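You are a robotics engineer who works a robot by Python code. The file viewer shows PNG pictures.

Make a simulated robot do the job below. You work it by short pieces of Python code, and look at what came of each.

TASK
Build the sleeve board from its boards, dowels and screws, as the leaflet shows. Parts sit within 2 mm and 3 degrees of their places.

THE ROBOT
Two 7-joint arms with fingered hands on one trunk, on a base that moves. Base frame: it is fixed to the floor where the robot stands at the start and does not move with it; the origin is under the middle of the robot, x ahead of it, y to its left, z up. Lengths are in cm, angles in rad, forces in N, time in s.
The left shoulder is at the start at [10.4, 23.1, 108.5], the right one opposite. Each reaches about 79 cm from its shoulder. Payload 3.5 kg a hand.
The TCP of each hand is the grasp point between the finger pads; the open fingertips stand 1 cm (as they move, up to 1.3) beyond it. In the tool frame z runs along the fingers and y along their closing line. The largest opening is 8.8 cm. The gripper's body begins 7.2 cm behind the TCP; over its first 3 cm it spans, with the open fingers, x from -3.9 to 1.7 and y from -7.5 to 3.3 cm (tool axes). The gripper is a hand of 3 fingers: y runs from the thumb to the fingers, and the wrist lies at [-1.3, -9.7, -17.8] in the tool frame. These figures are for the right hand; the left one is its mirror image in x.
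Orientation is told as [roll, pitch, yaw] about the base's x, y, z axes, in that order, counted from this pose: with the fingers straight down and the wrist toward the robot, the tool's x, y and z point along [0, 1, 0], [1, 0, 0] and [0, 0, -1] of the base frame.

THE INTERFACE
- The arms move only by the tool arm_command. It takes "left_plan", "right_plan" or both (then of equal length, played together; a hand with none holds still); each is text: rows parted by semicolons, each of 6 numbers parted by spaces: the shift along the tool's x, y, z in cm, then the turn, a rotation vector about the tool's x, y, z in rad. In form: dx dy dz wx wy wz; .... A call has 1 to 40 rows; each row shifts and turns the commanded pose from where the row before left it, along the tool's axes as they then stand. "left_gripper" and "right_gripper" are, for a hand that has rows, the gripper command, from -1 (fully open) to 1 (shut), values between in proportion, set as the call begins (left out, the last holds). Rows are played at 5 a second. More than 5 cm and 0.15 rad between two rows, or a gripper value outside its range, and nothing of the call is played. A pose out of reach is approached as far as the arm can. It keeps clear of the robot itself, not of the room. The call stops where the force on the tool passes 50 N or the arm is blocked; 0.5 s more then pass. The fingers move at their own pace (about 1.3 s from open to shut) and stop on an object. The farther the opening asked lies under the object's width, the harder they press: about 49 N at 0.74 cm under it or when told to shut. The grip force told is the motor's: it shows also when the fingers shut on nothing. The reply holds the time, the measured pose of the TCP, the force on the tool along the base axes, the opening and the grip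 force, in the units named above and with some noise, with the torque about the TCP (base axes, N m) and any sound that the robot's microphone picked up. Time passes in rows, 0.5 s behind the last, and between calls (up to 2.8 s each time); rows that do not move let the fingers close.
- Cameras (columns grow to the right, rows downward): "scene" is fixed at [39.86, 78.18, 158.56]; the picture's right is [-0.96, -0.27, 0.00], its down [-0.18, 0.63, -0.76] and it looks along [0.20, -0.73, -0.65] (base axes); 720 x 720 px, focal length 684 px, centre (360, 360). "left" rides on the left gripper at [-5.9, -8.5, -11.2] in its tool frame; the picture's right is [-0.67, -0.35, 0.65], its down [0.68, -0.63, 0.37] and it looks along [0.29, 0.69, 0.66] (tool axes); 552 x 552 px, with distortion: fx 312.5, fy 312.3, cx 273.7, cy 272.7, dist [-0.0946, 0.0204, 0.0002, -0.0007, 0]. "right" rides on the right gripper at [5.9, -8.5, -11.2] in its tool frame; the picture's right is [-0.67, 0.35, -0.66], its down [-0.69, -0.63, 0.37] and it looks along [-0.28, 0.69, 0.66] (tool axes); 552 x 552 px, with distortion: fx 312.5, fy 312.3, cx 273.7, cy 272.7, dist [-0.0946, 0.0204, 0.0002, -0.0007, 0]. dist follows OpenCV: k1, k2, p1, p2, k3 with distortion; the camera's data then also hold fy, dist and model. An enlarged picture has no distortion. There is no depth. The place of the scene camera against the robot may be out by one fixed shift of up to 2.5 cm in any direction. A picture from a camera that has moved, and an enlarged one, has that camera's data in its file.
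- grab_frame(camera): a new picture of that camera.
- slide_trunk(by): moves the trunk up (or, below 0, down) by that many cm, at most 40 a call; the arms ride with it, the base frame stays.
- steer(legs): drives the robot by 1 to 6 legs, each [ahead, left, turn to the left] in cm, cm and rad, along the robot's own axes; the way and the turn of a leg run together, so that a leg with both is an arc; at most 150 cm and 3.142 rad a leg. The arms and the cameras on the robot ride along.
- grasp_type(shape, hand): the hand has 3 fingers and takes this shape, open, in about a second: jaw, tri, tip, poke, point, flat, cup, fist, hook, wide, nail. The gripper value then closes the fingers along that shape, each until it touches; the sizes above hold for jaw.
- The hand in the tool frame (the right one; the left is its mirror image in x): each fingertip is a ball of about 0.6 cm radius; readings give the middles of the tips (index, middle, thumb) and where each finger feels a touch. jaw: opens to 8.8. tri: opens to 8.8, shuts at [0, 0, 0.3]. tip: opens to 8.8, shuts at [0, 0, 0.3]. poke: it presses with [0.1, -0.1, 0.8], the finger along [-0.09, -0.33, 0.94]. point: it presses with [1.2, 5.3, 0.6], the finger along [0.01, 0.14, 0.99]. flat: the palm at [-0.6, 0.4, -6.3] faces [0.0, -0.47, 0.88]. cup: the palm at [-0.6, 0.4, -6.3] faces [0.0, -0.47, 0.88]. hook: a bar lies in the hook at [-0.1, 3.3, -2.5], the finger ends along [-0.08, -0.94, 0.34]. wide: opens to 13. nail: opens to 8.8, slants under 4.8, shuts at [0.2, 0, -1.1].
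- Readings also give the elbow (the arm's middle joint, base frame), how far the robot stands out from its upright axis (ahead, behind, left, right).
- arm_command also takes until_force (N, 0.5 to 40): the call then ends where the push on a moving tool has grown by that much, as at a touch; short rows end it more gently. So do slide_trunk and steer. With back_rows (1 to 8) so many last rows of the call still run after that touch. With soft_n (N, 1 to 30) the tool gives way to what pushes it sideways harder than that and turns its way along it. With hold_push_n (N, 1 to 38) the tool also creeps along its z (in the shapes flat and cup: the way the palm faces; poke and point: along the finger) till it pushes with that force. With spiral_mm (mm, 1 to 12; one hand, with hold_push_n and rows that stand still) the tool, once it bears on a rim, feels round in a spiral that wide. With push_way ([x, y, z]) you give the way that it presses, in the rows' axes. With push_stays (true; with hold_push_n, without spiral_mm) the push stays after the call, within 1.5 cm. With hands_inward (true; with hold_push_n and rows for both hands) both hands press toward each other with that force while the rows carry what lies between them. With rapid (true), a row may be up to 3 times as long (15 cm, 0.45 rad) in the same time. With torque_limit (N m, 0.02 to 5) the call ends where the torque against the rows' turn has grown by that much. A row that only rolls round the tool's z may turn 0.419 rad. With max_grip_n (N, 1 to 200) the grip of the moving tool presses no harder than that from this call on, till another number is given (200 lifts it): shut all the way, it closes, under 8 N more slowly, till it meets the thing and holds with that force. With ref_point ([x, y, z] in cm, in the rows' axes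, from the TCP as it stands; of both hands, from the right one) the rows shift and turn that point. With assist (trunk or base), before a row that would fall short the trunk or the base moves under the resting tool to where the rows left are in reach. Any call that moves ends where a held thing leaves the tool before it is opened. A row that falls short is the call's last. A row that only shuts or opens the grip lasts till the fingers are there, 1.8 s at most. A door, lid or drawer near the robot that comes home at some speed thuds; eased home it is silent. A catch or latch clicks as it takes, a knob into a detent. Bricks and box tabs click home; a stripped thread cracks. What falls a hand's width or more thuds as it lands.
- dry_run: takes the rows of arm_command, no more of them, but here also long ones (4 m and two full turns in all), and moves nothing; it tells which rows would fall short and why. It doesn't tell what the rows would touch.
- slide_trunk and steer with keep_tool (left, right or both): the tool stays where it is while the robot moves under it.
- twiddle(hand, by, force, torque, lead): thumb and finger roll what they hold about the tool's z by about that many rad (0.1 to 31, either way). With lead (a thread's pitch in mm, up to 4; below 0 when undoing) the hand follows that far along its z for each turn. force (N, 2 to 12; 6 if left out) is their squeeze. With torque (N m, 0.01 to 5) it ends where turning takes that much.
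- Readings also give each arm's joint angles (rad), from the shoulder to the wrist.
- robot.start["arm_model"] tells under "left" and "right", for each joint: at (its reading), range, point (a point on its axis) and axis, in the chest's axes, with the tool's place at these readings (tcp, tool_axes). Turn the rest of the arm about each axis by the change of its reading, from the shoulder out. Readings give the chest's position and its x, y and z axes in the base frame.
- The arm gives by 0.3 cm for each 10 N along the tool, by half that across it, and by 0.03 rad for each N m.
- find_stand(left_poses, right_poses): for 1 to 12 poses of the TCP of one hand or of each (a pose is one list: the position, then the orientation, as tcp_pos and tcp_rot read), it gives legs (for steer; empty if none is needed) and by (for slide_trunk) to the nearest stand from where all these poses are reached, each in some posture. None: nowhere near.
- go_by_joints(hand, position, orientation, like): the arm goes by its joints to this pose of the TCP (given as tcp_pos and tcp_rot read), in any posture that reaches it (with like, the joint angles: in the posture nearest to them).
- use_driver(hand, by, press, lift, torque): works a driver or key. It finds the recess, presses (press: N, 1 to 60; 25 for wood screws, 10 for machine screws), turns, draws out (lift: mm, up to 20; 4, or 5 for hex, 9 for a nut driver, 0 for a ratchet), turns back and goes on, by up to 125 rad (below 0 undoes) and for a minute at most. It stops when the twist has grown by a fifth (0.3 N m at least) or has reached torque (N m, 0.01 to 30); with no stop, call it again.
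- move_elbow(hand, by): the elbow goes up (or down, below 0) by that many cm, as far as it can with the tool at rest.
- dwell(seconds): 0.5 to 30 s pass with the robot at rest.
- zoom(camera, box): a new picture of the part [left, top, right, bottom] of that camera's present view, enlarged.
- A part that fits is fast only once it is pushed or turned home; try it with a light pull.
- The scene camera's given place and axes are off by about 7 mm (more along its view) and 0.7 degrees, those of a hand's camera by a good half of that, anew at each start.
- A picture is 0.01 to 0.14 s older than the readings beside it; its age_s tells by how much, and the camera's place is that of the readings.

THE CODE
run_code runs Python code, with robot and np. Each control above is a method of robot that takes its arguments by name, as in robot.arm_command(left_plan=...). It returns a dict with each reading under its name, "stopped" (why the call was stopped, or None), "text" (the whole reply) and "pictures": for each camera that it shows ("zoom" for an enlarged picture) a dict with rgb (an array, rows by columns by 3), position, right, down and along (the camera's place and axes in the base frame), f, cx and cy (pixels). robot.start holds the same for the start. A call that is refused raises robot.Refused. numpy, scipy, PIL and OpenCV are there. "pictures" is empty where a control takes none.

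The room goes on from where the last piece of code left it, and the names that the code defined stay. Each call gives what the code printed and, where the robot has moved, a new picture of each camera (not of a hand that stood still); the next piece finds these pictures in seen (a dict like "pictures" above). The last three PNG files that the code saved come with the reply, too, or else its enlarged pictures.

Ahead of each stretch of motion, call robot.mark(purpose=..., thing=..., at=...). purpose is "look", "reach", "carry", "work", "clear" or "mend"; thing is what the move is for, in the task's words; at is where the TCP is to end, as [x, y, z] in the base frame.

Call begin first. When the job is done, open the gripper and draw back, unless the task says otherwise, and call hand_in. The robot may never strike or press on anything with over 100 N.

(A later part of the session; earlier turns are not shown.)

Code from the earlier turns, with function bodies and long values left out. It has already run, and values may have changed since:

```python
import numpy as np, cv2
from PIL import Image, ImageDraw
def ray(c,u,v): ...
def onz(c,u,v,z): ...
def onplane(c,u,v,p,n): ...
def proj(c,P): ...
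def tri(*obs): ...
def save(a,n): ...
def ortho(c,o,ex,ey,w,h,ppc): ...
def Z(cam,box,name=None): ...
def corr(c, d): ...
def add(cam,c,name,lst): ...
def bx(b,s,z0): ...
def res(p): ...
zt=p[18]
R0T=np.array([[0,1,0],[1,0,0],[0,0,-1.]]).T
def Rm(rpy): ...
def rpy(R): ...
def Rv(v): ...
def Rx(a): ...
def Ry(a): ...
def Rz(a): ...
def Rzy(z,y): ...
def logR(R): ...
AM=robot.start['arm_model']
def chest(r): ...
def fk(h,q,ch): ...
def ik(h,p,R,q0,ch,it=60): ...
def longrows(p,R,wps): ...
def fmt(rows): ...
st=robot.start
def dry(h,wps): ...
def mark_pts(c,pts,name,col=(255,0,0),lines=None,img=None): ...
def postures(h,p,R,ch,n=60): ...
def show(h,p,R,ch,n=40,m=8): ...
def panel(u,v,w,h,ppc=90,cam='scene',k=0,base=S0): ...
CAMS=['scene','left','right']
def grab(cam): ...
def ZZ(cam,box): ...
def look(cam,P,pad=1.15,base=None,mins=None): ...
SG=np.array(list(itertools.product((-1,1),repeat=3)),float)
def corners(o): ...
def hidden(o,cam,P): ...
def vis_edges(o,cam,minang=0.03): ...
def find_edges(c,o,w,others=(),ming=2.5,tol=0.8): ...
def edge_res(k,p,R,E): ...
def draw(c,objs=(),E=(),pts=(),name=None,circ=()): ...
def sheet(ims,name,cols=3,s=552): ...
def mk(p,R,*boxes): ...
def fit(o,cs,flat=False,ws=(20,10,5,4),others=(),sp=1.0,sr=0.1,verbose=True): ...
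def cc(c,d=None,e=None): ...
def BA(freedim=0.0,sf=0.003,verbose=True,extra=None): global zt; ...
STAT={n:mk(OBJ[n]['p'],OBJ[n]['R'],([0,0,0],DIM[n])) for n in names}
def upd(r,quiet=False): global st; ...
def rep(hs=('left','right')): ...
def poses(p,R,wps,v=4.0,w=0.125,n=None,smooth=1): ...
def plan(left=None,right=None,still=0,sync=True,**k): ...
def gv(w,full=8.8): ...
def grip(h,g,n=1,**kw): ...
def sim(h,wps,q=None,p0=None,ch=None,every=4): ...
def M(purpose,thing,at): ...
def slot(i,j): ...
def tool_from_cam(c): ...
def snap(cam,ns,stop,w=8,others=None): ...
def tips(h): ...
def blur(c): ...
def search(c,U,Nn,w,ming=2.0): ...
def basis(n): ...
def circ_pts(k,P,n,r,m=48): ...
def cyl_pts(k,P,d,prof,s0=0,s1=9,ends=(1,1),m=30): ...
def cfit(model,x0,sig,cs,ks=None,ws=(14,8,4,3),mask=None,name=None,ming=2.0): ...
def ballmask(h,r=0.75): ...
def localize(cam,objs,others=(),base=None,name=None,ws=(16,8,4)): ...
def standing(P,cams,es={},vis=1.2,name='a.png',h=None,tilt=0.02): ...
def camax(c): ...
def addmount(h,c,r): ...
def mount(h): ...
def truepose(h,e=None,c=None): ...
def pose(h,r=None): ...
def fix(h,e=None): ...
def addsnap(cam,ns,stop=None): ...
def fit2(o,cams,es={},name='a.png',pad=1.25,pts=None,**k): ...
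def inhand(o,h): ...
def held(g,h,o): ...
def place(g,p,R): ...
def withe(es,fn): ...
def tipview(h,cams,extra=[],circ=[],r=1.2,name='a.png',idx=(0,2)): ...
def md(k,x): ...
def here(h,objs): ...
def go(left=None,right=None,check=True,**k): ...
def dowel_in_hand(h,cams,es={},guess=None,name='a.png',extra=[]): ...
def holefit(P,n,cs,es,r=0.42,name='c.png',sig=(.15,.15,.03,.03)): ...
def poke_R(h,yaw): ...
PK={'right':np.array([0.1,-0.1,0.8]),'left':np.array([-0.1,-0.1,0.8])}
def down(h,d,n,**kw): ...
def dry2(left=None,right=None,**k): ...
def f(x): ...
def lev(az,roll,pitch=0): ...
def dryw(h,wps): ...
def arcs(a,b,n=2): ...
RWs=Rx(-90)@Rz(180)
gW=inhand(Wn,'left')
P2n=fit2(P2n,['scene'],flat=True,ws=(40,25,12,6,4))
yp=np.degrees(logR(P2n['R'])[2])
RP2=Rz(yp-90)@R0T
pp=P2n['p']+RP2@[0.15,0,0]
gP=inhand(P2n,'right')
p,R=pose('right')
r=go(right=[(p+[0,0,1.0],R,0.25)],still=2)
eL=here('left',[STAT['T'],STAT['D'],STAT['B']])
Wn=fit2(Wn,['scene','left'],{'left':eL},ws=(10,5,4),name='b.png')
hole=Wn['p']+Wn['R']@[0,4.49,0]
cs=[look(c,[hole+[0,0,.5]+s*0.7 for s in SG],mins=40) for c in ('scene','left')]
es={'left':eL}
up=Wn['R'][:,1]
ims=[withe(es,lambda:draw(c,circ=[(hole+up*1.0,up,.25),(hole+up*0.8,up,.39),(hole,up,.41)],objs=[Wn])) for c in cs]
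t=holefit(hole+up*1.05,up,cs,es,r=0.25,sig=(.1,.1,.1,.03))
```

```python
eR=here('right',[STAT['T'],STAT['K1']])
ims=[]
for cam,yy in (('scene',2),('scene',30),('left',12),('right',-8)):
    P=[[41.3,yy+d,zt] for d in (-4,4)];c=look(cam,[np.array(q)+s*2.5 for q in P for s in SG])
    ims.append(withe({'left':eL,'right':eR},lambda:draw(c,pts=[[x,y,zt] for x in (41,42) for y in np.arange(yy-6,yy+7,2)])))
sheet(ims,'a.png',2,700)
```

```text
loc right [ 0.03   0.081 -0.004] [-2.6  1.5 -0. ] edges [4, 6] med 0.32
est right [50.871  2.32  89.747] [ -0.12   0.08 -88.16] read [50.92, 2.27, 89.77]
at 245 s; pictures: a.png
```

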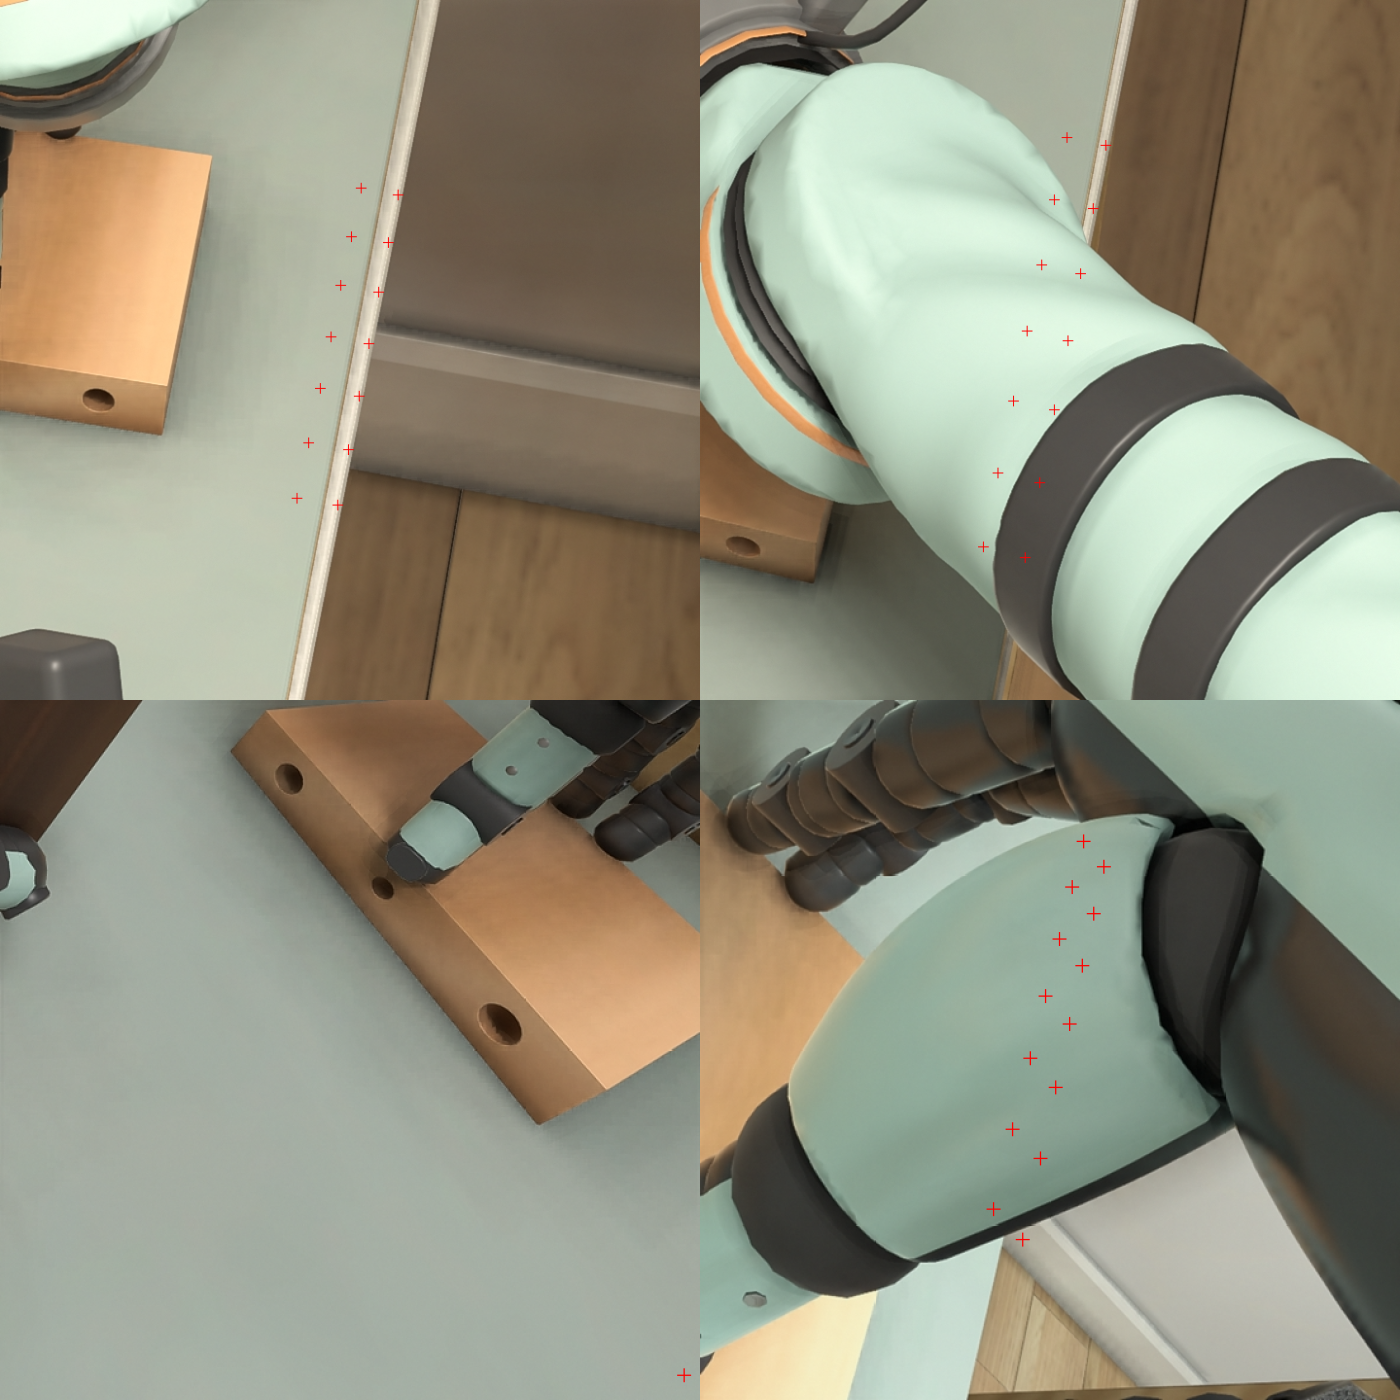

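```python
import inspect,types
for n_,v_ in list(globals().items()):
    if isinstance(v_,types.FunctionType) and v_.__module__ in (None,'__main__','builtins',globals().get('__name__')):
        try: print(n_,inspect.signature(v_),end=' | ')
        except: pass
print(); print(st['text'] if 'text' in st else st)
cs_=[grab(c_) for c_ in CAMS]
save(cs_[0]['rgb'],'a0.png'); sheet([cs_[1]['rgb'],cs_[2]['rgb']],'a1.png',2)
```

```text
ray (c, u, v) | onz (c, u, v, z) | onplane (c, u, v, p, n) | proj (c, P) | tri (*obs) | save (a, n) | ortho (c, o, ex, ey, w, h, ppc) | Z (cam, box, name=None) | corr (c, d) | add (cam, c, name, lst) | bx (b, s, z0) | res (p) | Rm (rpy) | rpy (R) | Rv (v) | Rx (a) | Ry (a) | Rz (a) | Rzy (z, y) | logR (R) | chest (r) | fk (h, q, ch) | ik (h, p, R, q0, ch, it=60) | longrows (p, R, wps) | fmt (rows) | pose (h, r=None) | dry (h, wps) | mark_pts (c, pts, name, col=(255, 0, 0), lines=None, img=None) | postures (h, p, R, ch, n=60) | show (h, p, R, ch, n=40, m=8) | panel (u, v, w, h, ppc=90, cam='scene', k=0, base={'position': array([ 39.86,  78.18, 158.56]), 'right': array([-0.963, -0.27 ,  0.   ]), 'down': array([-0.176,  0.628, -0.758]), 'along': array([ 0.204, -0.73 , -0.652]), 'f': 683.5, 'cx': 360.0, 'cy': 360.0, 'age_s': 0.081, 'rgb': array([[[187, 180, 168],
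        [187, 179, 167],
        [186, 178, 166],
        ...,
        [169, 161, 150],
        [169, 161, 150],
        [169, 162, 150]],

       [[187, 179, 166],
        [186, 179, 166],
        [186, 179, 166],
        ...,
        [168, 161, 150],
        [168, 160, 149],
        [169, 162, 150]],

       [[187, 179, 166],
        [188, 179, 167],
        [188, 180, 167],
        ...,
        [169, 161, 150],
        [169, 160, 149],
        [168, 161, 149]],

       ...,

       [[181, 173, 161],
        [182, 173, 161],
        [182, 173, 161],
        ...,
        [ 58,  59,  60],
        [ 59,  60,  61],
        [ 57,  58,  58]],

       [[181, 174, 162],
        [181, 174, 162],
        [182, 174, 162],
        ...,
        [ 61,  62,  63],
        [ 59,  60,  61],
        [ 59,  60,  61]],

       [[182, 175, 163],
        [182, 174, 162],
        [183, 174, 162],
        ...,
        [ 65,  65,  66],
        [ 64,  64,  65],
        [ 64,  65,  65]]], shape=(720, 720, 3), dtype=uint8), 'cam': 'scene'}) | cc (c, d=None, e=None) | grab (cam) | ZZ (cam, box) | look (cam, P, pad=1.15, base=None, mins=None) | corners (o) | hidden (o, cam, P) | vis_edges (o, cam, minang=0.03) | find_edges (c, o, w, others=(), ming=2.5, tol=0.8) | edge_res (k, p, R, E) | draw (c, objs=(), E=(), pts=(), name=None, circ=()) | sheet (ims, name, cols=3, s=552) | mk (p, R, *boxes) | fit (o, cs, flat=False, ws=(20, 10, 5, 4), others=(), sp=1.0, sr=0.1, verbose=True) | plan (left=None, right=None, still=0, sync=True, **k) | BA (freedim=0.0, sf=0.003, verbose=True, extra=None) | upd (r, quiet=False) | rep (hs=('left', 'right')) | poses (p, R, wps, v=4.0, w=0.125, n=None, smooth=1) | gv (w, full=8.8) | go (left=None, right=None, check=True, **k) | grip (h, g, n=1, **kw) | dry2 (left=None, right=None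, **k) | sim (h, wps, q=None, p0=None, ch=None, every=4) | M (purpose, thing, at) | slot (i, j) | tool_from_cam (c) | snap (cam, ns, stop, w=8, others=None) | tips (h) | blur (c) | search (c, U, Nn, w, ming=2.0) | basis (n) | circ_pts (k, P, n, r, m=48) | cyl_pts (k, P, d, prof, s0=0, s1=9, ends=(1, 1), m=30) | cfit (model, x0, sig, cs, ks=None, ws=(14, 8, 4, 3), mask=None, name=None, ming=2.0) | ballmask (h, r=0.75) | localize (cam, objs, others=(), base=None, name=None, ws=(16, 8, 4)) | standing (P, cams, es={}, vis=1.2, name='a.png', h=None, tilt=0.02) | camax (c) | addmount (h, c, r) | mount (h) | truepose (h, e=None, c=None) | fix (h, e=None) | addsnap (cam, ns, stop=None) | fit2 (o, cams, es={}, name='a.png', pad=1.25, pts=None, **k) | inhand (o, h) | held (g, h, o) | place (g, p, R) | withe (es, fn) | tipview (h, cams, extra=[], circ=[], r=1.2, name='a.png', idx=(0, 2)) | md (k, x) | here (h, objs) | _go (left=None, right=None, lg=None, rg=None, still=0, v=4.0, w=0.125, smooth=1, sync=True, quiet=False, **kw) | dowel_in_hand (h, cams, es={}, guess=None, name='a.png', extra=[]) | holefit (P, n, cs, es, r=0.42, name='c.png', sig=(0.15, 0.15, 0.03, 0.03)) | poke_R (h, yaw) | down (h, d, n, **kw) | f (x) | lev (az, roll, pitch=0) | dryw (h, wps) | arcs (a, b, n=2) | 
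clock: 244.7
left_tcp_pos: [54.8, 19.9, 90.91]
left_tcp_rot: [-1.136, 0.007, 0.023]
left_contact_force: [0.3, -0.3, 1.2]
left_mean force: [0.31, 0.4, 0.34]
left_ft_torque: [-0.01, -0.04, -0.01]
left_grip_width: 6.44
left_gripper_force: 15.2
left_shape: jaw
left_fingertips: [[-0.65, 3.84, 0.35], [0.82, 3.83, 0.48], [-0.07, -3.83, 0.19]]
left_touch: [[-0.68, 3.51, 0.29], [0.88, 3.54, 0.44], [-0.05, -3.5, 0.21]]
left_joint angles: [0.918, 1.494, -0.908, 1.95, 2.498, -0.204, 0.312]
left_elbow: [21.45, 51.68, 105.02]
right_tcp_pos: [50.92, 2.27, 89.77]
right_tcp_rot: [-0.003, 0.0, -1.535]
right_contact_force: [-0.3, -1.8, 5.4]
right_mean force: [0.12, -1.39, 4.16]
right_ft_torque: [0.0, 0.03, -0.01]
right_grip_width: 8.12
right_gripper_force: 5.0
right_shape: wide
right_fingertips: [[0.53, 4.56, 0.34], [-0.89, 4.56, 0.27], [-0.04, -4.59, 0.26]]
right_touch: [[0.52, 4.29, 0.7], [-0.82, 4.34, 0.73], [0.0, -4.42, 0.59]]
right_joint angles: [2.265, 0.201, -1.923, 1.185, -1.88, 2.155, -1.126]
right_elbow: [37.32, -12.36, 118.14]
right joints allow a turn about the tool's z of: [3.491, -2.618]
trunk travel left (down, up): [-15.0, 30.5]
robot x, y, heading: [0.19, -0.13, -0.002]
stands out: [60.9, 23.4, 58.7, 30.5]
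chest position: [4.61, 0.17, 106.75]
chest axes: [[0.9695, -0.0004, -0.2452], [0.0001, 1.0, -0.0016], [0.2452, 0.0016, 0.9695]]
at 245 s; pictures: a0.png, a1.png
```

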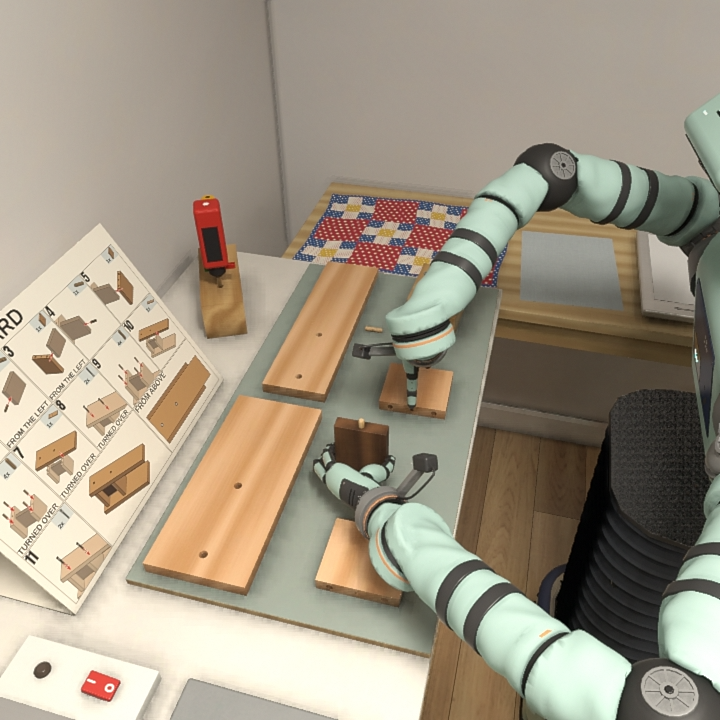

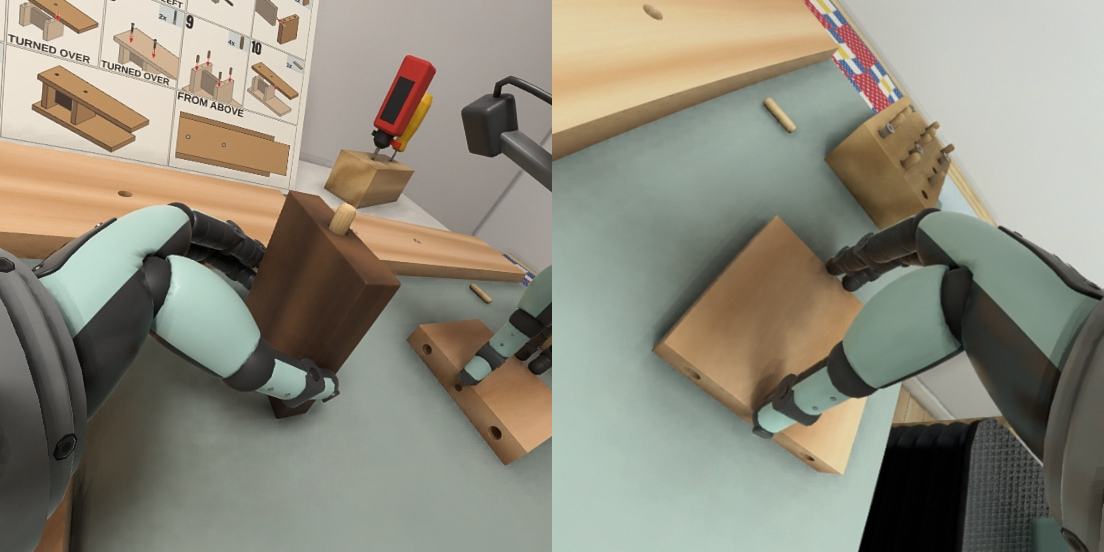

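```python
z1=ZZ('scene',[0,225,200,425]); z2=ZZ('scene',[0,380,230,610]); z3=ZZ('left',[0,0,330,330])
save(z1['rgb'],'a0.png'); save(z2['rgb'],'a1.png'); save(z3['rgb'],'a2.png')
print(PK)
for k_,v_ in STAT.items(): print(k_,v_['p'],np.degrees(logR(v_['R'])),v_['boxes'])
print(Wn,gW,P2n)
```

```text
{'right': array([ 0.1, -0.1,  0.8]), 'left': array([-0.1, -0.1,  0.8])}
P1 [50.646 33.475 88.063] [0.    0.    0.445] [(array([0., 0., 0.]), array([5. , 4.5, 0.9]))]
P2 [50.895  1.478 88.065] [0.    0.    0.461] [(array([0., 0., 0.]), array([5. , 4.5, 0.9]))]
W [50.775 17.483 88.059] [0.    0.    0.419] [(array([0., 0., 0.]), array([3.5, 4.5, 0.9]))]
B [69.715 26.121 88.072] [0.    0.    0.445] [(array([0., 0., 0.]), array([ 6.5, 15. ,  0.9]))]
T [ 69.184 -10.18   88.078] [0.    0.    0.642] [(array([0., 0., 0.]), array([ 5. , 18. ,  0.9]))]
K [ 51.075 -20.031  89.468] [0.    0.    0.474] [(array([0., 0., 0.]), array([4.5, 7.5, 2.3]))]
D [ 89.992 -13.429  89.465] [ 0.     0.    26.791] [(array([0., 0., 0.]), array([3.5, 9.5, 3.5]))]
K1 [ 51.605 -19.965  89.471] [ 0.     0.    -2.879] [(array([0., 0., 0.]), array([4.5, 7.5, 2.3]))]
W1 [55.159 14.359 91.651] [ 69.062 -69.536 -69.386] [(array([0., 0., 0.]), array([3.47 , 4.47 , 0.885]))]
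P2b [50.755  1.483 88.065] [0.    0.    0.401] [(array([0., 0., 0.]), array([5. , 4.5, 0.9]))]
{'p': array([54.952, 19.441, 91.668]), 'R': array([[-1.   ,  0.003, -0.02 ],
       [-0.02 ,  0.009,  1.   ],
       [ 0.003,  1.   , -0.009]]), 'boxes': [(array([0., 0., 0.]), array([3.47 , 4.47 , 0.885]))]} (array([-0.916, -0.087,  0.029]), array([[ 0.018, -0.904,  0.427],
       [-1.   , -0.011,  0.02 ],
       [-0.013, -0.427, -0.904]])) {'p': array([50.82 ,  2.333, 88.065]), 'R': array([[ 0.999, -0.037,  0.   ],
       [ 0.037,  0.999,  0.   ],
       [ 0.   ,  0.   ,  1.   ]]), 'boxes': [(array([0., 0., 0.]), array([5. , 4.5, 0.9]))]}
at 245 s; pictures: a0.png, a1.png, a2.png
```

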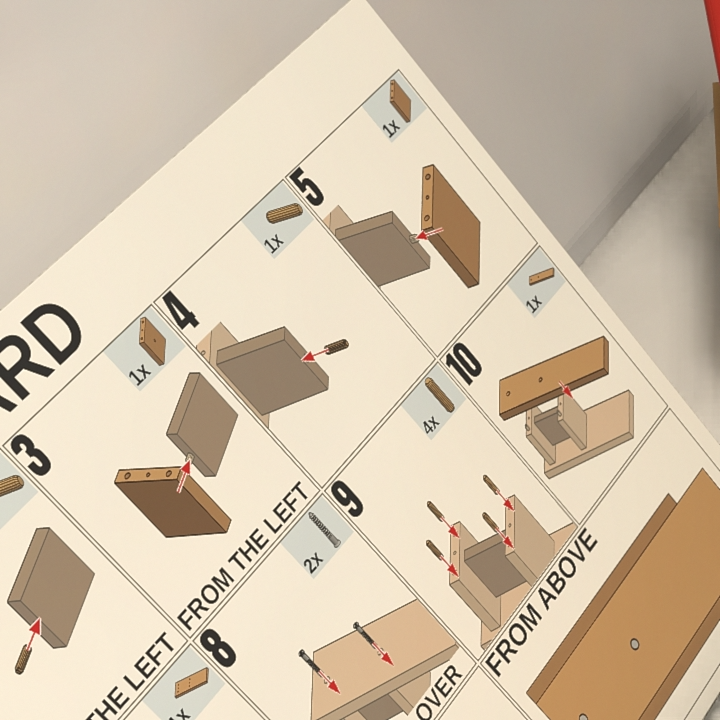

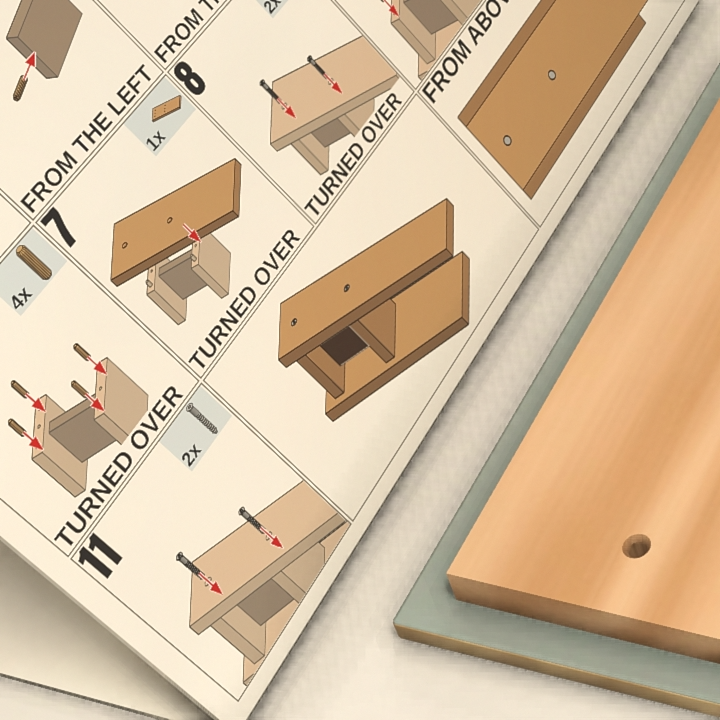

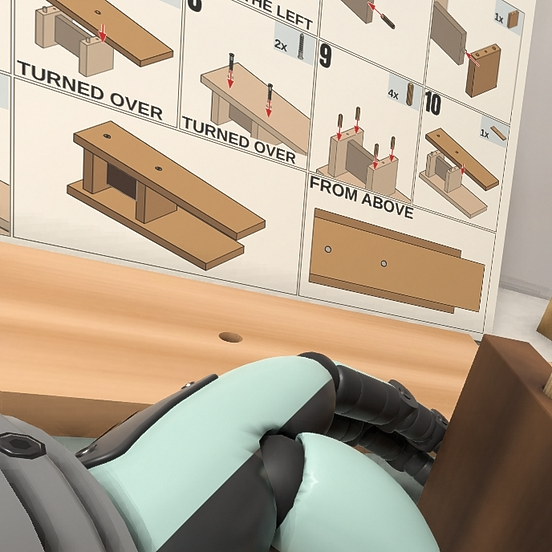

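```python
def LT(az,pitch=0,roll=0):
    """level hand, thumb on top, fingers toward azimuth az; pitch>0 points down; roll about tool z"""
    a=np.radians(az);return Rz(az)@Ry(pitch)@Rzy([1,0,0],[0,0,-1])@Rz(roll)
def DN(yaw): return Rz(yaw)@R0T
pr,Rr=pose('right')
for yy in (2,-3):
  for az in (30,40,50,60):
    d=np.array([np.cos(np.radians(az)),np.sin(np.radians(az)),0]);G=np.array([39.4,yy,zt+0.9])
    w=[([43.3,yy,zt+1.3],DN(-40)),([43,yy,zt+7],DN(-45)),(G-5*d+[0,0,5],LT(az,35)),(G-4.5*d,LT(az)),(G,LT(az)),(G+[0,0,4],LT(az)),([52.5,16.4,zt+12],LT(az+40)),([52.5,16.4,zt+9.9],LT(az+40))]
    print(yy,az,dry2(right=w)[:330].replace('\n',' / '))
print(AM['right']['range'])
sim('right',w,every=5)
```

```text
2 30 right hand would fall short: row 27, 28, 29, 30 (row 27: joint 4 at its end (1 is at the shoulder); short by 0.7 cm and 0.087 rad; another posture of the arm reaches the last pose; with assist the robot looks for a place from which the rows are in reach) / right fingertips at the last pose, as now bent (base frame): [[53.0, 16.7, 
2 40 right hand would fall short: row 26, 27, 28, 29 (row 26: joint 4 at its end (1 is at the shoulder); short by 0.8 cm and 0.105 rad; another posture of the arm reaches the last pose; with assist the robot looks for a place from which the rows are in reach) / right fingertips at the last pose, as now bent (base frame): [[52.9, 16.8, 
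2 50 right hand would fall short: row 25, 26, 27, 28 (row 25: joint 4 at its end (1 is at the shoulder); short by 0.8 cm and 0.105 rad; another posture of the arm reaches the last pose; with assist the robot looks for a place from which the rows are in reach) / right fingertips at the last pose, as now bent (base frame): [[52.9, 16.8, 
2 60 right hand would fall short: row 23, 24, 25, 26 (row 23: joint 4 at its end (1 is at the shoulder); short by 0.4 cm and 0.052 rad; another posture of the arm reaches the last pose; with assist the robot looks for a place from which the rows are in reach) / right fingertips at the last pose, as now bent (base frame): [[52.8, 16.9, 
-3 30 right hand would fall short: row 25, 26, 27, 28, 29, 30 (row 25: joint 4, 5 at its end (1 is at the shoulder); short by 0.5 cm and 0.087 rad; another posture of the arm reaches the last pose; with assist the robot looks for a place from which the rows are in reach) / right fingertips at the last pose, as now bent (base frame): [[5
-3 40 right hand would fall short: row 23, 24, 25, 26, 27, 28, 29 (row 23: joint 4 at its end (1 is at the shoulder); short by 0.3 cm and 0.052 rad; another posture of the arm reaches the last pose; with assist the robot looks for a place from which the rows are in reach) / right fingertips at the last pose, as now bent (base frame): [[
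-3 50 right hand would fall short: row 23, 24, 25, 26, 27, 28 (row 23: joint 4 at its end (1 is at the shoulder); short by 0.5 cm and 0.087 rad; another posture of the arm reaches the last pose; with assist the robot looks for a place from which the rows are in reach) / right fingertips at the last pose, as now bent (base frame): [[52.9
-3 60 right hand would fall short: row 23, 24, 25, 26, 27 (row 23: joint 4 at its end (1 is at the shoulder); short by 0.6 cm and 0.087 rad; another posture of the arm reaches the last pose; with assist the robot looks for a place from which the rows are in reach) / right fingertips at the last pose, as now bent (base frame): [[52.8, 16
[[-1.15192, 2.96706], [-0.40143, 2.56563], [-2.56563, 2.56563], [0.03491, 2.51327], [-2.86234, 2.86234], [-2.86234, 2.86234], [-3.00197, 3.00197]]
0 [49.5  1.6 89.8] q [ 2.28  0.26 -1.9   1.34 -1.91  2.08 -1.1 ] elb [ 37. -14. 119.] wr [ 47.  11. 108.] err 0.000
5 [44.2 -2.4 88.7] q [ 2.32  0.5  -1.87  1.97 -2.12  1.8  -1.06] elb [ 37. -20. 123.] wr [ 36.   4. 106.] err 0.000
10 [41.7 -3.9 93.9] q [ 2.33  0.73 -1.72  2.1  -1.99  1.83 -0.89] elb [ 36. -27. 124.] wr [ 36.  -0. 113.] err 0.000
15 [39.3 -5.6 93.5] q [ 2.09  0.99 -1.5   2.3  -1.94  1.68 -0.34] elb [ 36. -35. 120.] wr [ 35.  -7. 113.] err 0.000
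20 [37.  -7.3 93.1] q [ 1.12  0.71 -0.48  2.48 -2.83  2.64 -0.48] elb [ 34. -37.  94.] wr [ 32. -14. 111.] err 0.023
25 [37.1 -6.9 88.2] q [ 0.26  0.33 -0.13  2.48 -2.83  1.87 -0.93] elb [ 12. -33.  77.] wr [ 31. -22.  96.] err 0.126
30 [45.2  5.6 95.2] q [ 0.89  0.38 -0.4   2.16 -2.63  1.79 -0.67] elb [ 30. -30.  85.] wr [ 40. -12. 105.] err 0.000
34 [52.5 16.4 97.1] q [ 1.31  0.18 -0.46  1.36 -2.29  1.72 -1.21] elb [ 37. -20.  93.] wr [ 54.  -1. 107.] err 0.000
at 245 s; pictures: scene
```

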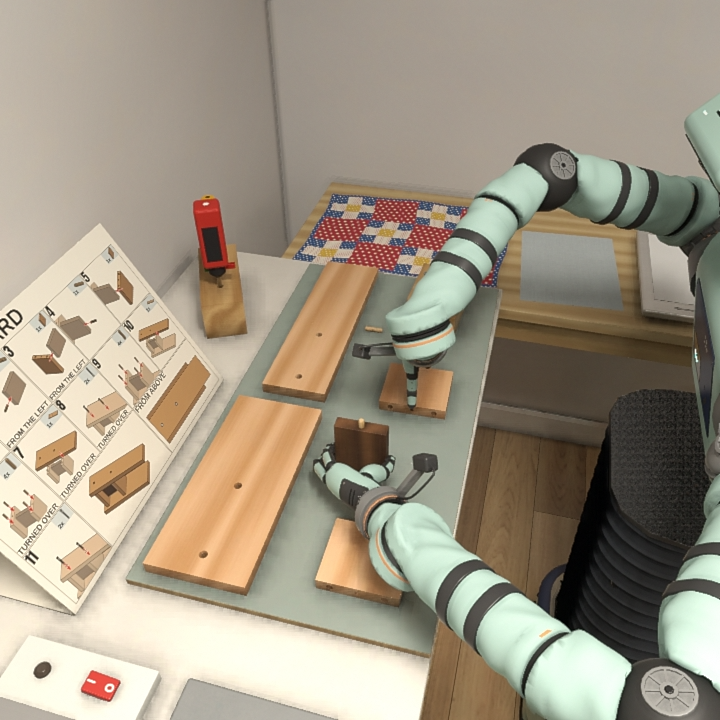

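```python
for yy in (5,8):
  for az in (50,60,70):
    d=np.array([np.cos(np.radians(az)),np.sin(np.radians(az)),0]);G=np.array([39.3,yy-1.3,zt+0.9])
    w=[([43.1,yy,zt+1.3],DN(-30)),([43,yy,zt+6],DN(-35)),(G-3*d+[0,0,5.5],LT(az,35)),(G-3.8*d+[0,0,1],LT(az,5)),(G,LT(az)),(G+[0,0,4],LT(az)),([52.5,16.4,zt+12],LT(az+30)),([52.5,16.4,zt+9.9],LT(az+30))]
    print(yy,az,dry2(right=w)[:230].replace('\n',' / '))
az=60;d=np.array([np.cos(np.radians(az)),np.sin(np.radians(az)),0])
w=[([43.1,yy,zt+1.3],DN(-30)),([43,yy,zt+6],DN(-35)),(G-3*d+[0,0,5.5],LT(az,35)),(G-3.8*d+[0,0,1],LT(az,5)),(G,LT(az)),(G+[0,0,4],LT(az)),([52.5,16.4,zt+12],LT(az+30)),([52.5,16.4,zt+9.9],LT(az+30))]
sim('right',w,every=4)
```

```text
5 50 right hand would fall short: row 28, 29 (row 28: joint 4, 5 at its end (1 is at the shoulder); short by 1.2 cm and 0.122 rad; another posture of the arm reaches the last pose; with assist the robot looks for a place from which the
5 60 right hand would fall short: row 27, 28 (row 27: joint 4 at its end (1 is at the shoulder); short by 1.0 cm and 0.105 rad; another posture of the arm reaches the last pose; with assist the robot looks for a place from which the ro
5 70 every row is in reach / right fingertips at the last pose, as now bent (base frame): [[52.9, 16.9, 92.4], [51.5, 16.6, 92.4], [52.3, 16.7, 101.4]]
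8 50 right hand would fall short: row 29, 30, 31 (row 29: joint 4, 5 at its end (1 is at the shoulder); short by 0.8 cm and 0.087 rad; another posture of the arm reaches the last pose; with assist the robot looks for a place from which
8 60 right hand would fall short: row 30 (row 30: joint 4, 5 at its end (1 is at the shoulder); short by 1.7 cm and 0.052 rad; another posture of the arm reaches the last pose; with assist the robot looks for a place from which the row
8 70 every row is in reach / right fingertips at the last pose, as now bent (base frame): [[52.8, 16.9, 92.4], [51.5, 16.6, 92.4], [52.3, 16.7, 101.4]]
0 [49.6  3.  89.9] q [ 2.28  0.21 -1.9   1.27 -1.9   2.1  -1.13] elb [ 37. -12. 119.] wr [ 47.  12. 108.] err 0.000
4 [46.   5.8 89.1] q [ 2.32  0.24 -1.83  1.56 -2.02  1.9  -1.17] elb [ 36. -12. 120.] wr [ 39.  13. 107.] err 0.000
8 [43.   8.  91.2] q [ 2.39  0.28 -1.77  1.73 -2.07  1.79 -1.26] elb [ 35. -13. 123.] wr [ 34.  12. 109.] err 0.000
12 [41.7  7.  93.3] q [ 2.31  0.42 -1.63  1.81 -2.    1.83 -0.93] elb [ 37. -18. 122.] wr [ 35.   9. 112.] err 0.000
16 [40.2  5.9 93.4] q [ 2.14  0.57 -1.47  1.96 -2.    1.78 -0.46] elb [ 39. -23. 119.] wr [ 35.   5. 113.] err 0.000
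20 [38.7  4.8 93.5] q [ 1.94  0.69 -1.31  2.15 -2.06  1.69  0.07] elb [ 40. -28. 115.] wr [ 34.  -0. 113.] err 0.000
24 [37.7  3.9 92.1] q [ 1.7   0.8  -1.24  2.41 -2.38  1.51  0.55] elb [ 39. -33. 109.] wr [ 31.  -6. 108.] err 0.000
28 [39.3  6.7 88.6] q [ 1.28  0.9  -1.23  2.42 -2.83  1.13  0.64] elb [ 32. -39.  92.] wr [ 32. -11.  99.] err 0.143
32 [48.3 13.3 96.9] q [ 1.86  0.79 -1.49  1.91 -1.78  0.51  0.09] elb [ 39. -32. 112.] wr [ 44.  -4. 107.] err 0.000
34 [52.5 16.4 97.1] q [ 1.78  0.63 -1.37  1.54 -1.3   0.71 -0.69] elb [ 40. -28. 109.] wr [ 51.  -1. 107.] err 0.000
at 245 s; pictures: scene
```

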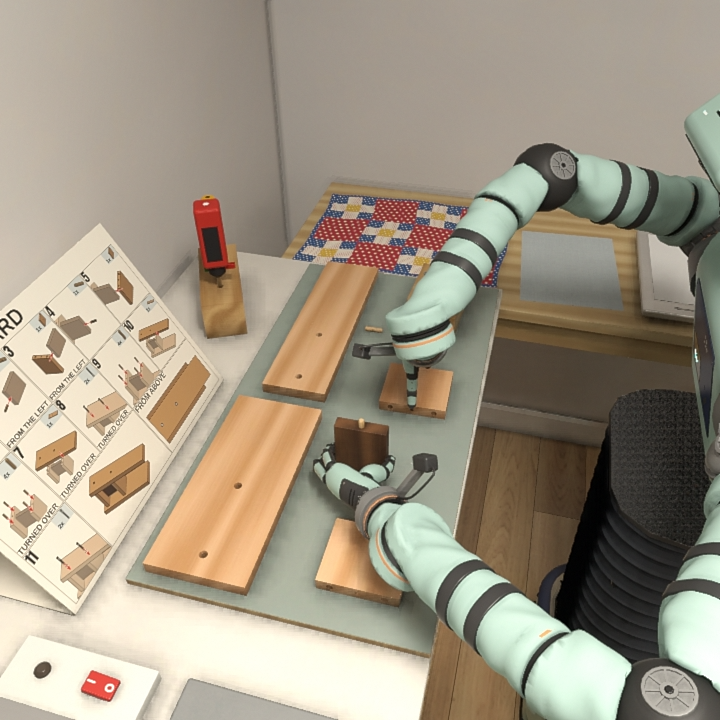

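```python
M('reach','post (first board on the web)',[50.82,2.33,zt+1.35])
pr,Rr=pose('right')
r=go(right=[(pr+[0,0,0.25],DN(-88))],rg=gv(11.8,13),still=1,quiet=True)
r=go(right=[([50.82,2.33,zt+1.35],DN(-88))],until_force=8)
r=grip('right',gv(7.5,13),n=3,max_grip_n=6); print(st['right_touch'])
```

```text
rows 3
t 248.1 stopped: None
  right [50.69, 2.3, 88.55] [ -0.2  -0.1 -87.9] F [-0.1, 0.2, 0.7] M [0.0, 0.01, 0.01] w 12.07 gf 0.1 elb [37.14, -12.25, 117.21] q [ 2.24  0.19 -1.92  1.19 -1.88  2.14 -1.1 ]
  | left_touch: [[-0.6, 3.48, 0.29], [0.89, 3.51, 0.42], [-0.1, -3.51, 0.19]]
  | right joints allow a turn about the tool's z of: [3.491, -2.618]
t 249.6 stopped: None
  right [50.66, 2.25, 88.56] [ -0.2  -0.2 -87.9] F [-0.8, 0.9, 1.9] M [-0.01, -0.03, 0.04] w 8.84 gf 6.2 elb [36.99, -12.24, 117.63] q [ 2.25  0.19 -1.92  1.19 -1.88  2.14 -1.1 ]
  | left_touch: [[-0.59, 3.53, 0.33], [0.96, 3.46, 0.4], [0.02, -3.49, 0.2]]
  | right_touch: [[0.46, 4.12, -0.31], [-0.91, 4.03, 0.3], [0.08, -4.9, -0.35]]
  | right joints allow a turn about the tool's z of: [3.491, -2.618]
  tips [[0.53, 4.75, 0.36], [-0.87, 4.5, 0.27], [0.01, -5.34, -0.12]]
[[0.46, 4.12, -0.31], [-0.91, 4.03, 0.3], [0.08, -4.9, -0.35]]
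at 250 s; pictures: scene, right
```

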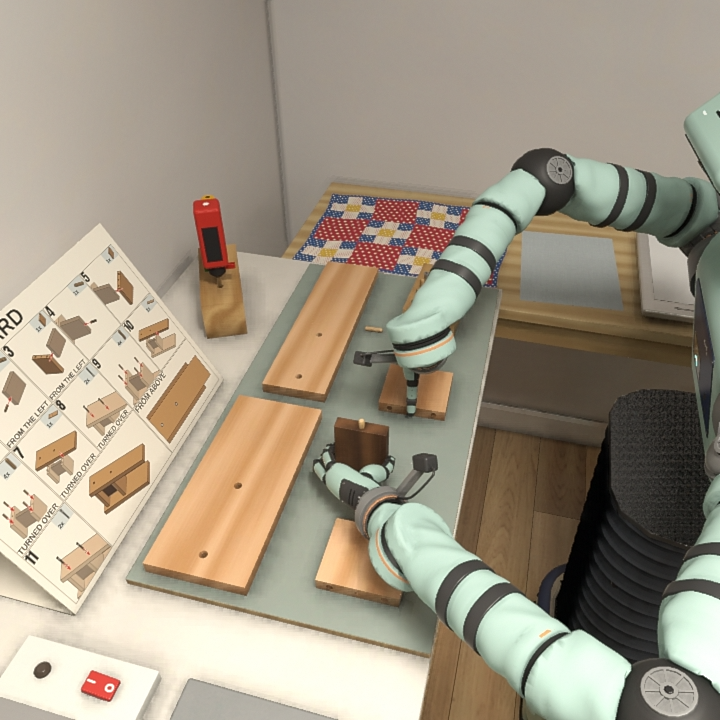

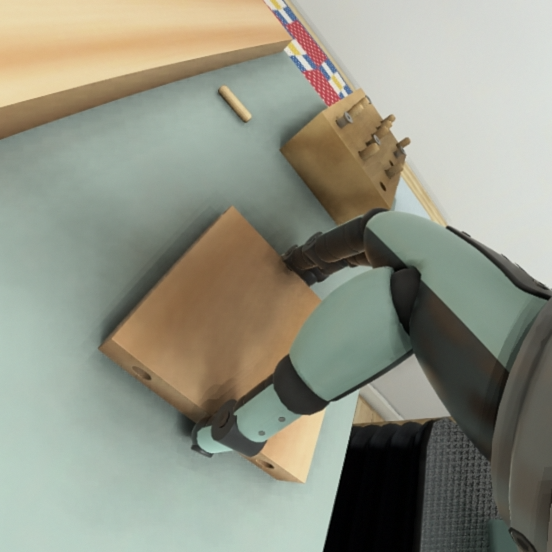

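```python
M('carry','post (slide a corner over the table edge)',[43.3,4,zt+1.35])
pr,Rr=pose('right')
r=go(right=[([43.3,4.0,pr[2]],DN(-36),1.2)],w=0.09,still=1)
print(st['right_fingertips'])
pr,Rr=pose('right')
e=here('right',[STAT['T'],STAT['K1']])
o=dict(P2n);o['p']=np.array([pr[0],pr[1],zt+0.89]);o['R']=Rz(54)
P2n=fit2(o,['scene','right'],{'right':e},flat=True,ws=(30,16,8,4));print(np.degrees(logR(P2n['R'])))
```

```text
rows 14
t 252.8 stopped: None
  right [43.4, 4.12, 88.59] [  0.5   0.  -36.1] F [0.5, -0.1, 0.9] M [-0.04, -0.15, -0.02] w 8.92 gf 5.9 elb [36.19, -15.25, 122.21] q [ 2.36  0.35 -1.82  1.87 -2.11  1.76 -1.12]
  | left_touch: [[-0.57, 3.51, 0.31], [0.94, 3.49, 0.38], [-0.06, -3.45, 0.22]]
  | right_touch: [[0.47, 4.06, -0.27], [-0.93, 4.09, 0.26], [0.03, -4.78, -0.23]]
  | right joints allow a turn about the tool's z of: [4.538, -1.745]
[[0.56, 4.82, 0.29], [-0.87, 4.5, 0.27], [0.0, -5.33, 0.0]]
loc right [ 0.001  0.011 -0.023] [-0.9  0.8  1.1] edges [7, 2] med 0.12
est right [43.319  4.078 88.602] [  0.57  -0.03 -36.23] read [43.4, 4.12, 88.59]
fit p [43.109  4.354 88.065] d [-0.291  0.234  0.   ] drot deg [ 0.    0.   -0.68] edges [9, 9] med px [0.46, 0.74] sd [0.011 0.015 0.   ] [0.   0.   0.12]
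[ 0.     0.    53.319]
at 253 s; pictures: scene, right, a.png
```

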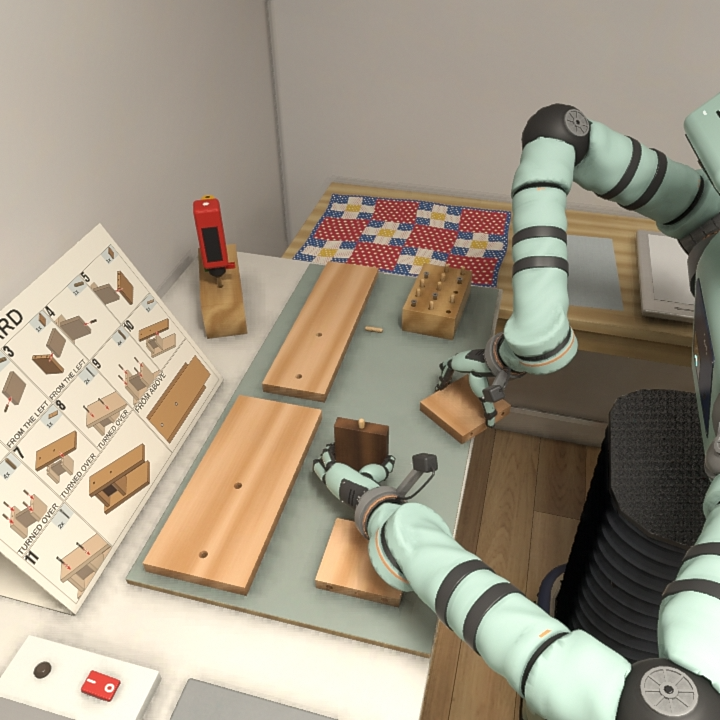

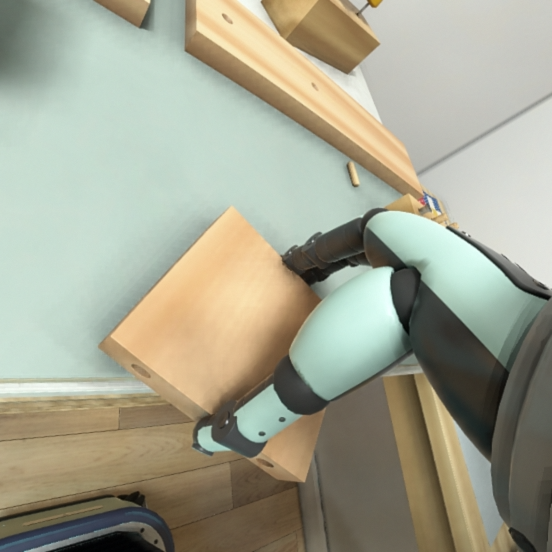

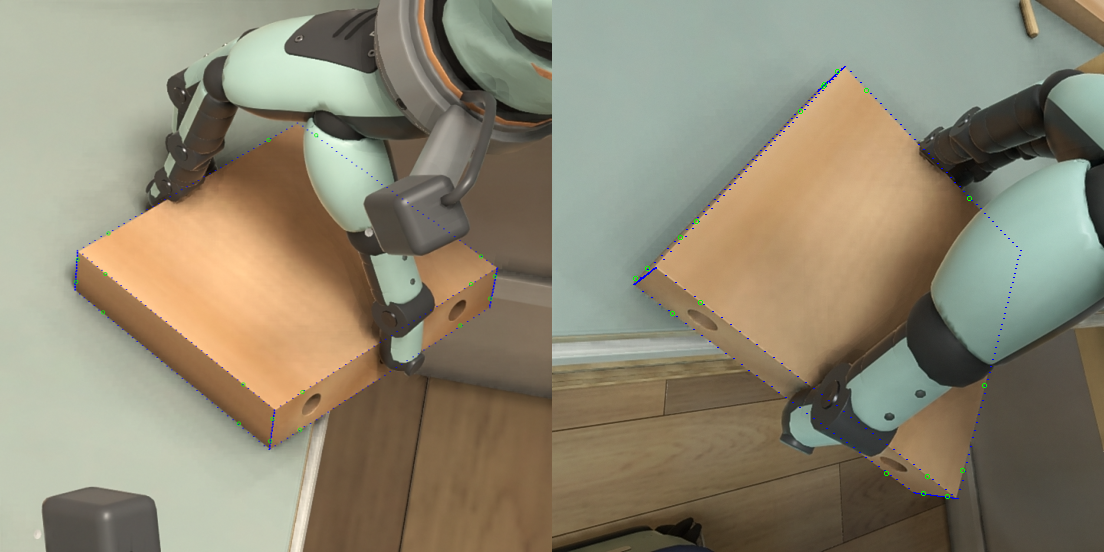

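```python
c=look('right',[[38,9,87],[44,16,87],[44,9,87],[38,16,87]]);k=cc(c,None,e)
im=Image.fromarray(c['rgb']);d_=ImageDraw.Draw(im)
for (x_,z_,col) in ((41.3,zt,(255,0,0)),(41.3,86.05,(0,0,255)),(40.85,86.05,(0,160,0))):
    for y_ in np.arange(8,18,0.5):
        q=proj(k,[x_,y_,z_]);d_.ellipse([q[0]-1.5,q[1]-1.5,q[0]+1.5,q[1]+1.5],fill=col)
im.save('a.png')
```

```text
at 253 s; pictures: a.png
```

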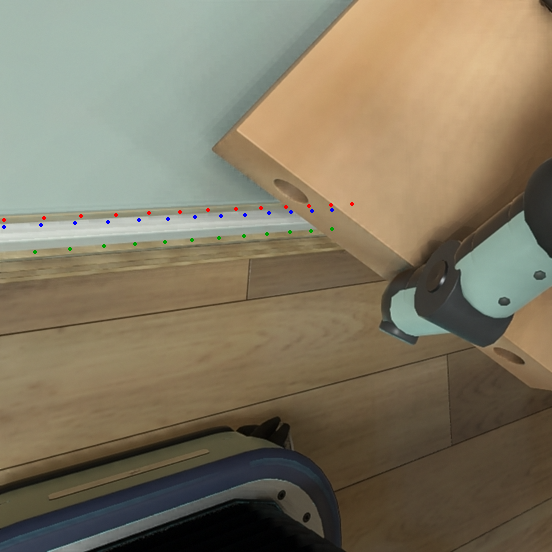

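```python
pr,Rr=pose('right')
M('clear','post',pr+[0,0,5.5])
r=go(right=[(pr+[0,0,0.15],Rr)],rg=gv(11.5,13),still=0,quiet=True)
r=go(right=[(pr+[0,0,5.5],DN(-40))],quiet=True)
M('reach','post',pr+[-9,0,5.5])
r=upd(robot.steer(legs=[[-9,0,0]],keep_tool='left'));print(st['robot x, y, heading'],st['chest position'])
```

```text
t 258.4 stopped: None
  left [54.91, 20.08, 90.89] [-65.1   0.5   1.3] F [-1.4, -0.2, 3.0] M [0.02, -0.03, -0.03] w 6.63 gf 15.1 elb [18.7, 47.98, 102.04] q [ 1.09  1.24 -0.94  1.55  2.5  -0.44  0.38]
  right [34.41, 4.22, 94.18] [ -0.2   0.1 -39.9] F [-0.2, 0.1, 0.4] M [0.01, 0.02, 0.03] w 11.4 gf 0.0 elb [25.62, -16.3, 125.54] q [ 2.45  0.39 -1.77  1.82 -2.01  1.85 -1.24]
  | left_touch: [[-0.6, 3.47, 0.26], [0.87, 3.55, 0.38], [-0.15, -3.45, 0.26]]
[-9.22, 0.42, -0.003] [-4.39, 0.09, 106.8]
at 259 s; pictures: scene, right
```

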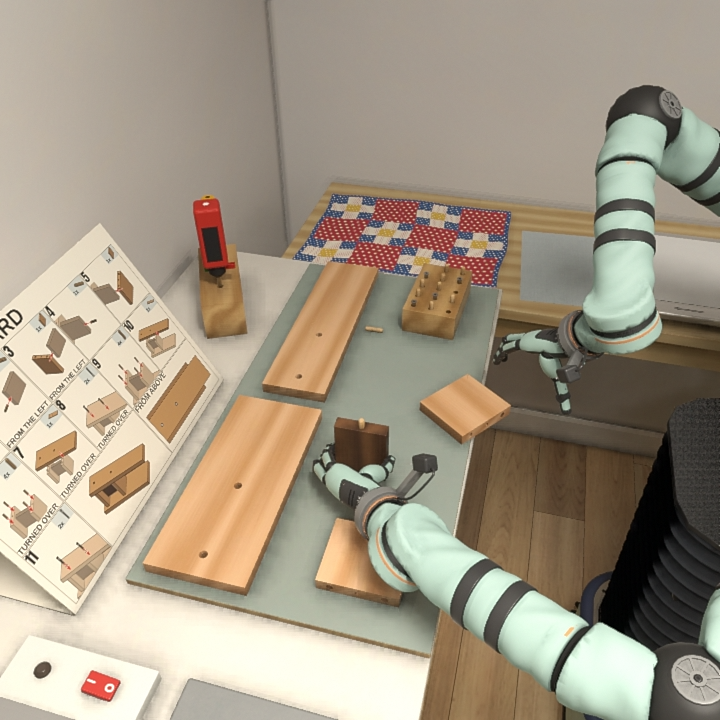

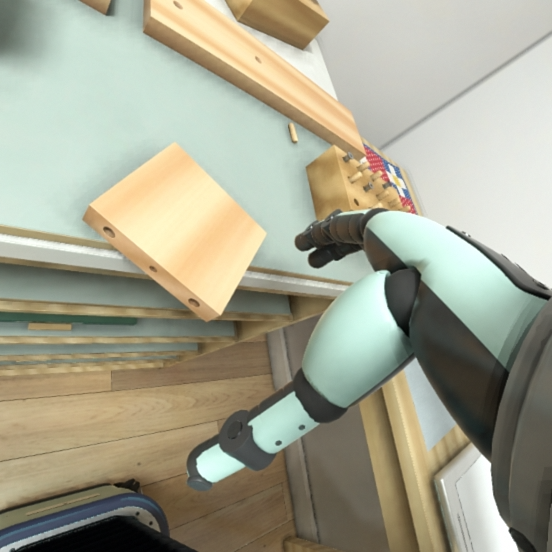

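```python
e=here('right',[STAT['T'],STAT['K1']])
P2n=fit2(P2n,['scene','right'],{'right':e},flat=True,ws=(10,6,4));psi=np.degrees(logR(P2n['R']))[2];print(psi)
az=psi-5;d=np.array([np.cos(np.radians(az)),np.sin(np.radians(az)),0]);G=P2n['p']+P2n['R']@[-3.05,2.65,0];G[2]=zt+0.9;print(G)
w=[(G-5.5*d+[0,0,5.5],LT(az,30)),(G-5*d+[0,0,1.0],LT(az,4)),(G-3.8*d,LT(az))]
print(dry2(right=w+[(G,LT(az)),(G+[0,0,4],LT(az)),([52.5,16.4,zt+12],LT(85)),([52.5,16.4,zt+9.9],LT(85))])[:200])
sim('right',w+[(G,LT(az)),(G+[0,0,4],LT(az)),([52.5,16.4,zt+12],LT(85)),([52.5,16.4,zt+9.9],LT(85))],every=4)
```

```text
loc right [ 0.035 -0.042 -0.04 ] [-0.4  1.2  0.8] edges [7, 4] med 0.17
est right [34.38   4.171 94.19 ] [ -0.18   0.11 -39.82] read [34.41, 4.22, 94.18]
fit p [43.123  4.368 88.065] d [0.015 0.014 0.   ] drot deg [ 0.    0.   -0.16] edges [9, 7] med px [0.42, 0.4] sd [0.01  0.012 0.   ] [0.   0.   0.13]
53.157403156906284
[39.174  3.516 88.075]
right hand would fall short: row 20, 21 (row 20: joint 5 at its end (1 is at the shoulder); short by 0.9 cm and 0.052 rad; another posture of the arm reaches the last pose; with assist the robot looks
0 [34.1  3.8 94.4] q [ 2.41  0.43 -1.74  1.83 -2.01  1.85 -1.15] elb [ 26. -17. 125.] wr [ 26.   8. 113.] err 0.000
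4 [34.5  2.6 94.2] q [ 2.25  0.6  -1.61  1.92 -1.99  1.8  -0.74] elb [ 28. -23. 122.] wr [ 28.   4. 113.] err 0.000
8 [34.9  1.3 93.9] q [ 2.07  0.76 -1.47  2.04 -2.02  1.7  -0.28] elb [ 29. -29. 118.] wr [ 29.  -1. 113.] err 0.000
12 [35.3  0.1 93.7] q [ 1.87  0.89 -1.32  2.18 -2.11  1.57  0.22] elb [ 29. -34. 114.] wr [ 28.  -6. 112.] err 0.000
16 [35.7 -0.4 91.2] q [ 1.6   0.98 -1.29  2.39 -2.56  1.34  0.68] elb [ 27. -39. 108.] wr [ 25. -10. 105.] err 0.000
20 [39.2  3.5 91.1] q [ 1.3   0.87 -1.1   2.28 -2.83  1.25  0.61] elb [ 27. -39. 106.] wr [ 27. -10. 101.] err 0.075
24 [48.8 12.8 97.2] q [ 1.59  0.64 -1.11  1.57 -1.84  0.87 -0.32] elb [ 31. -30. 104.] wr [ 43.  -4. 107.] err 0.000
26 [52.5 16.4 97.1] q [ 1.65  0.43 -1.07  1.11 -1.53  1.03 -0.94] elb [ 32. -23. 104.] wr [ 50.  -1. 107.] err 0.000
at 259 s; pictures: scene, a.png
```

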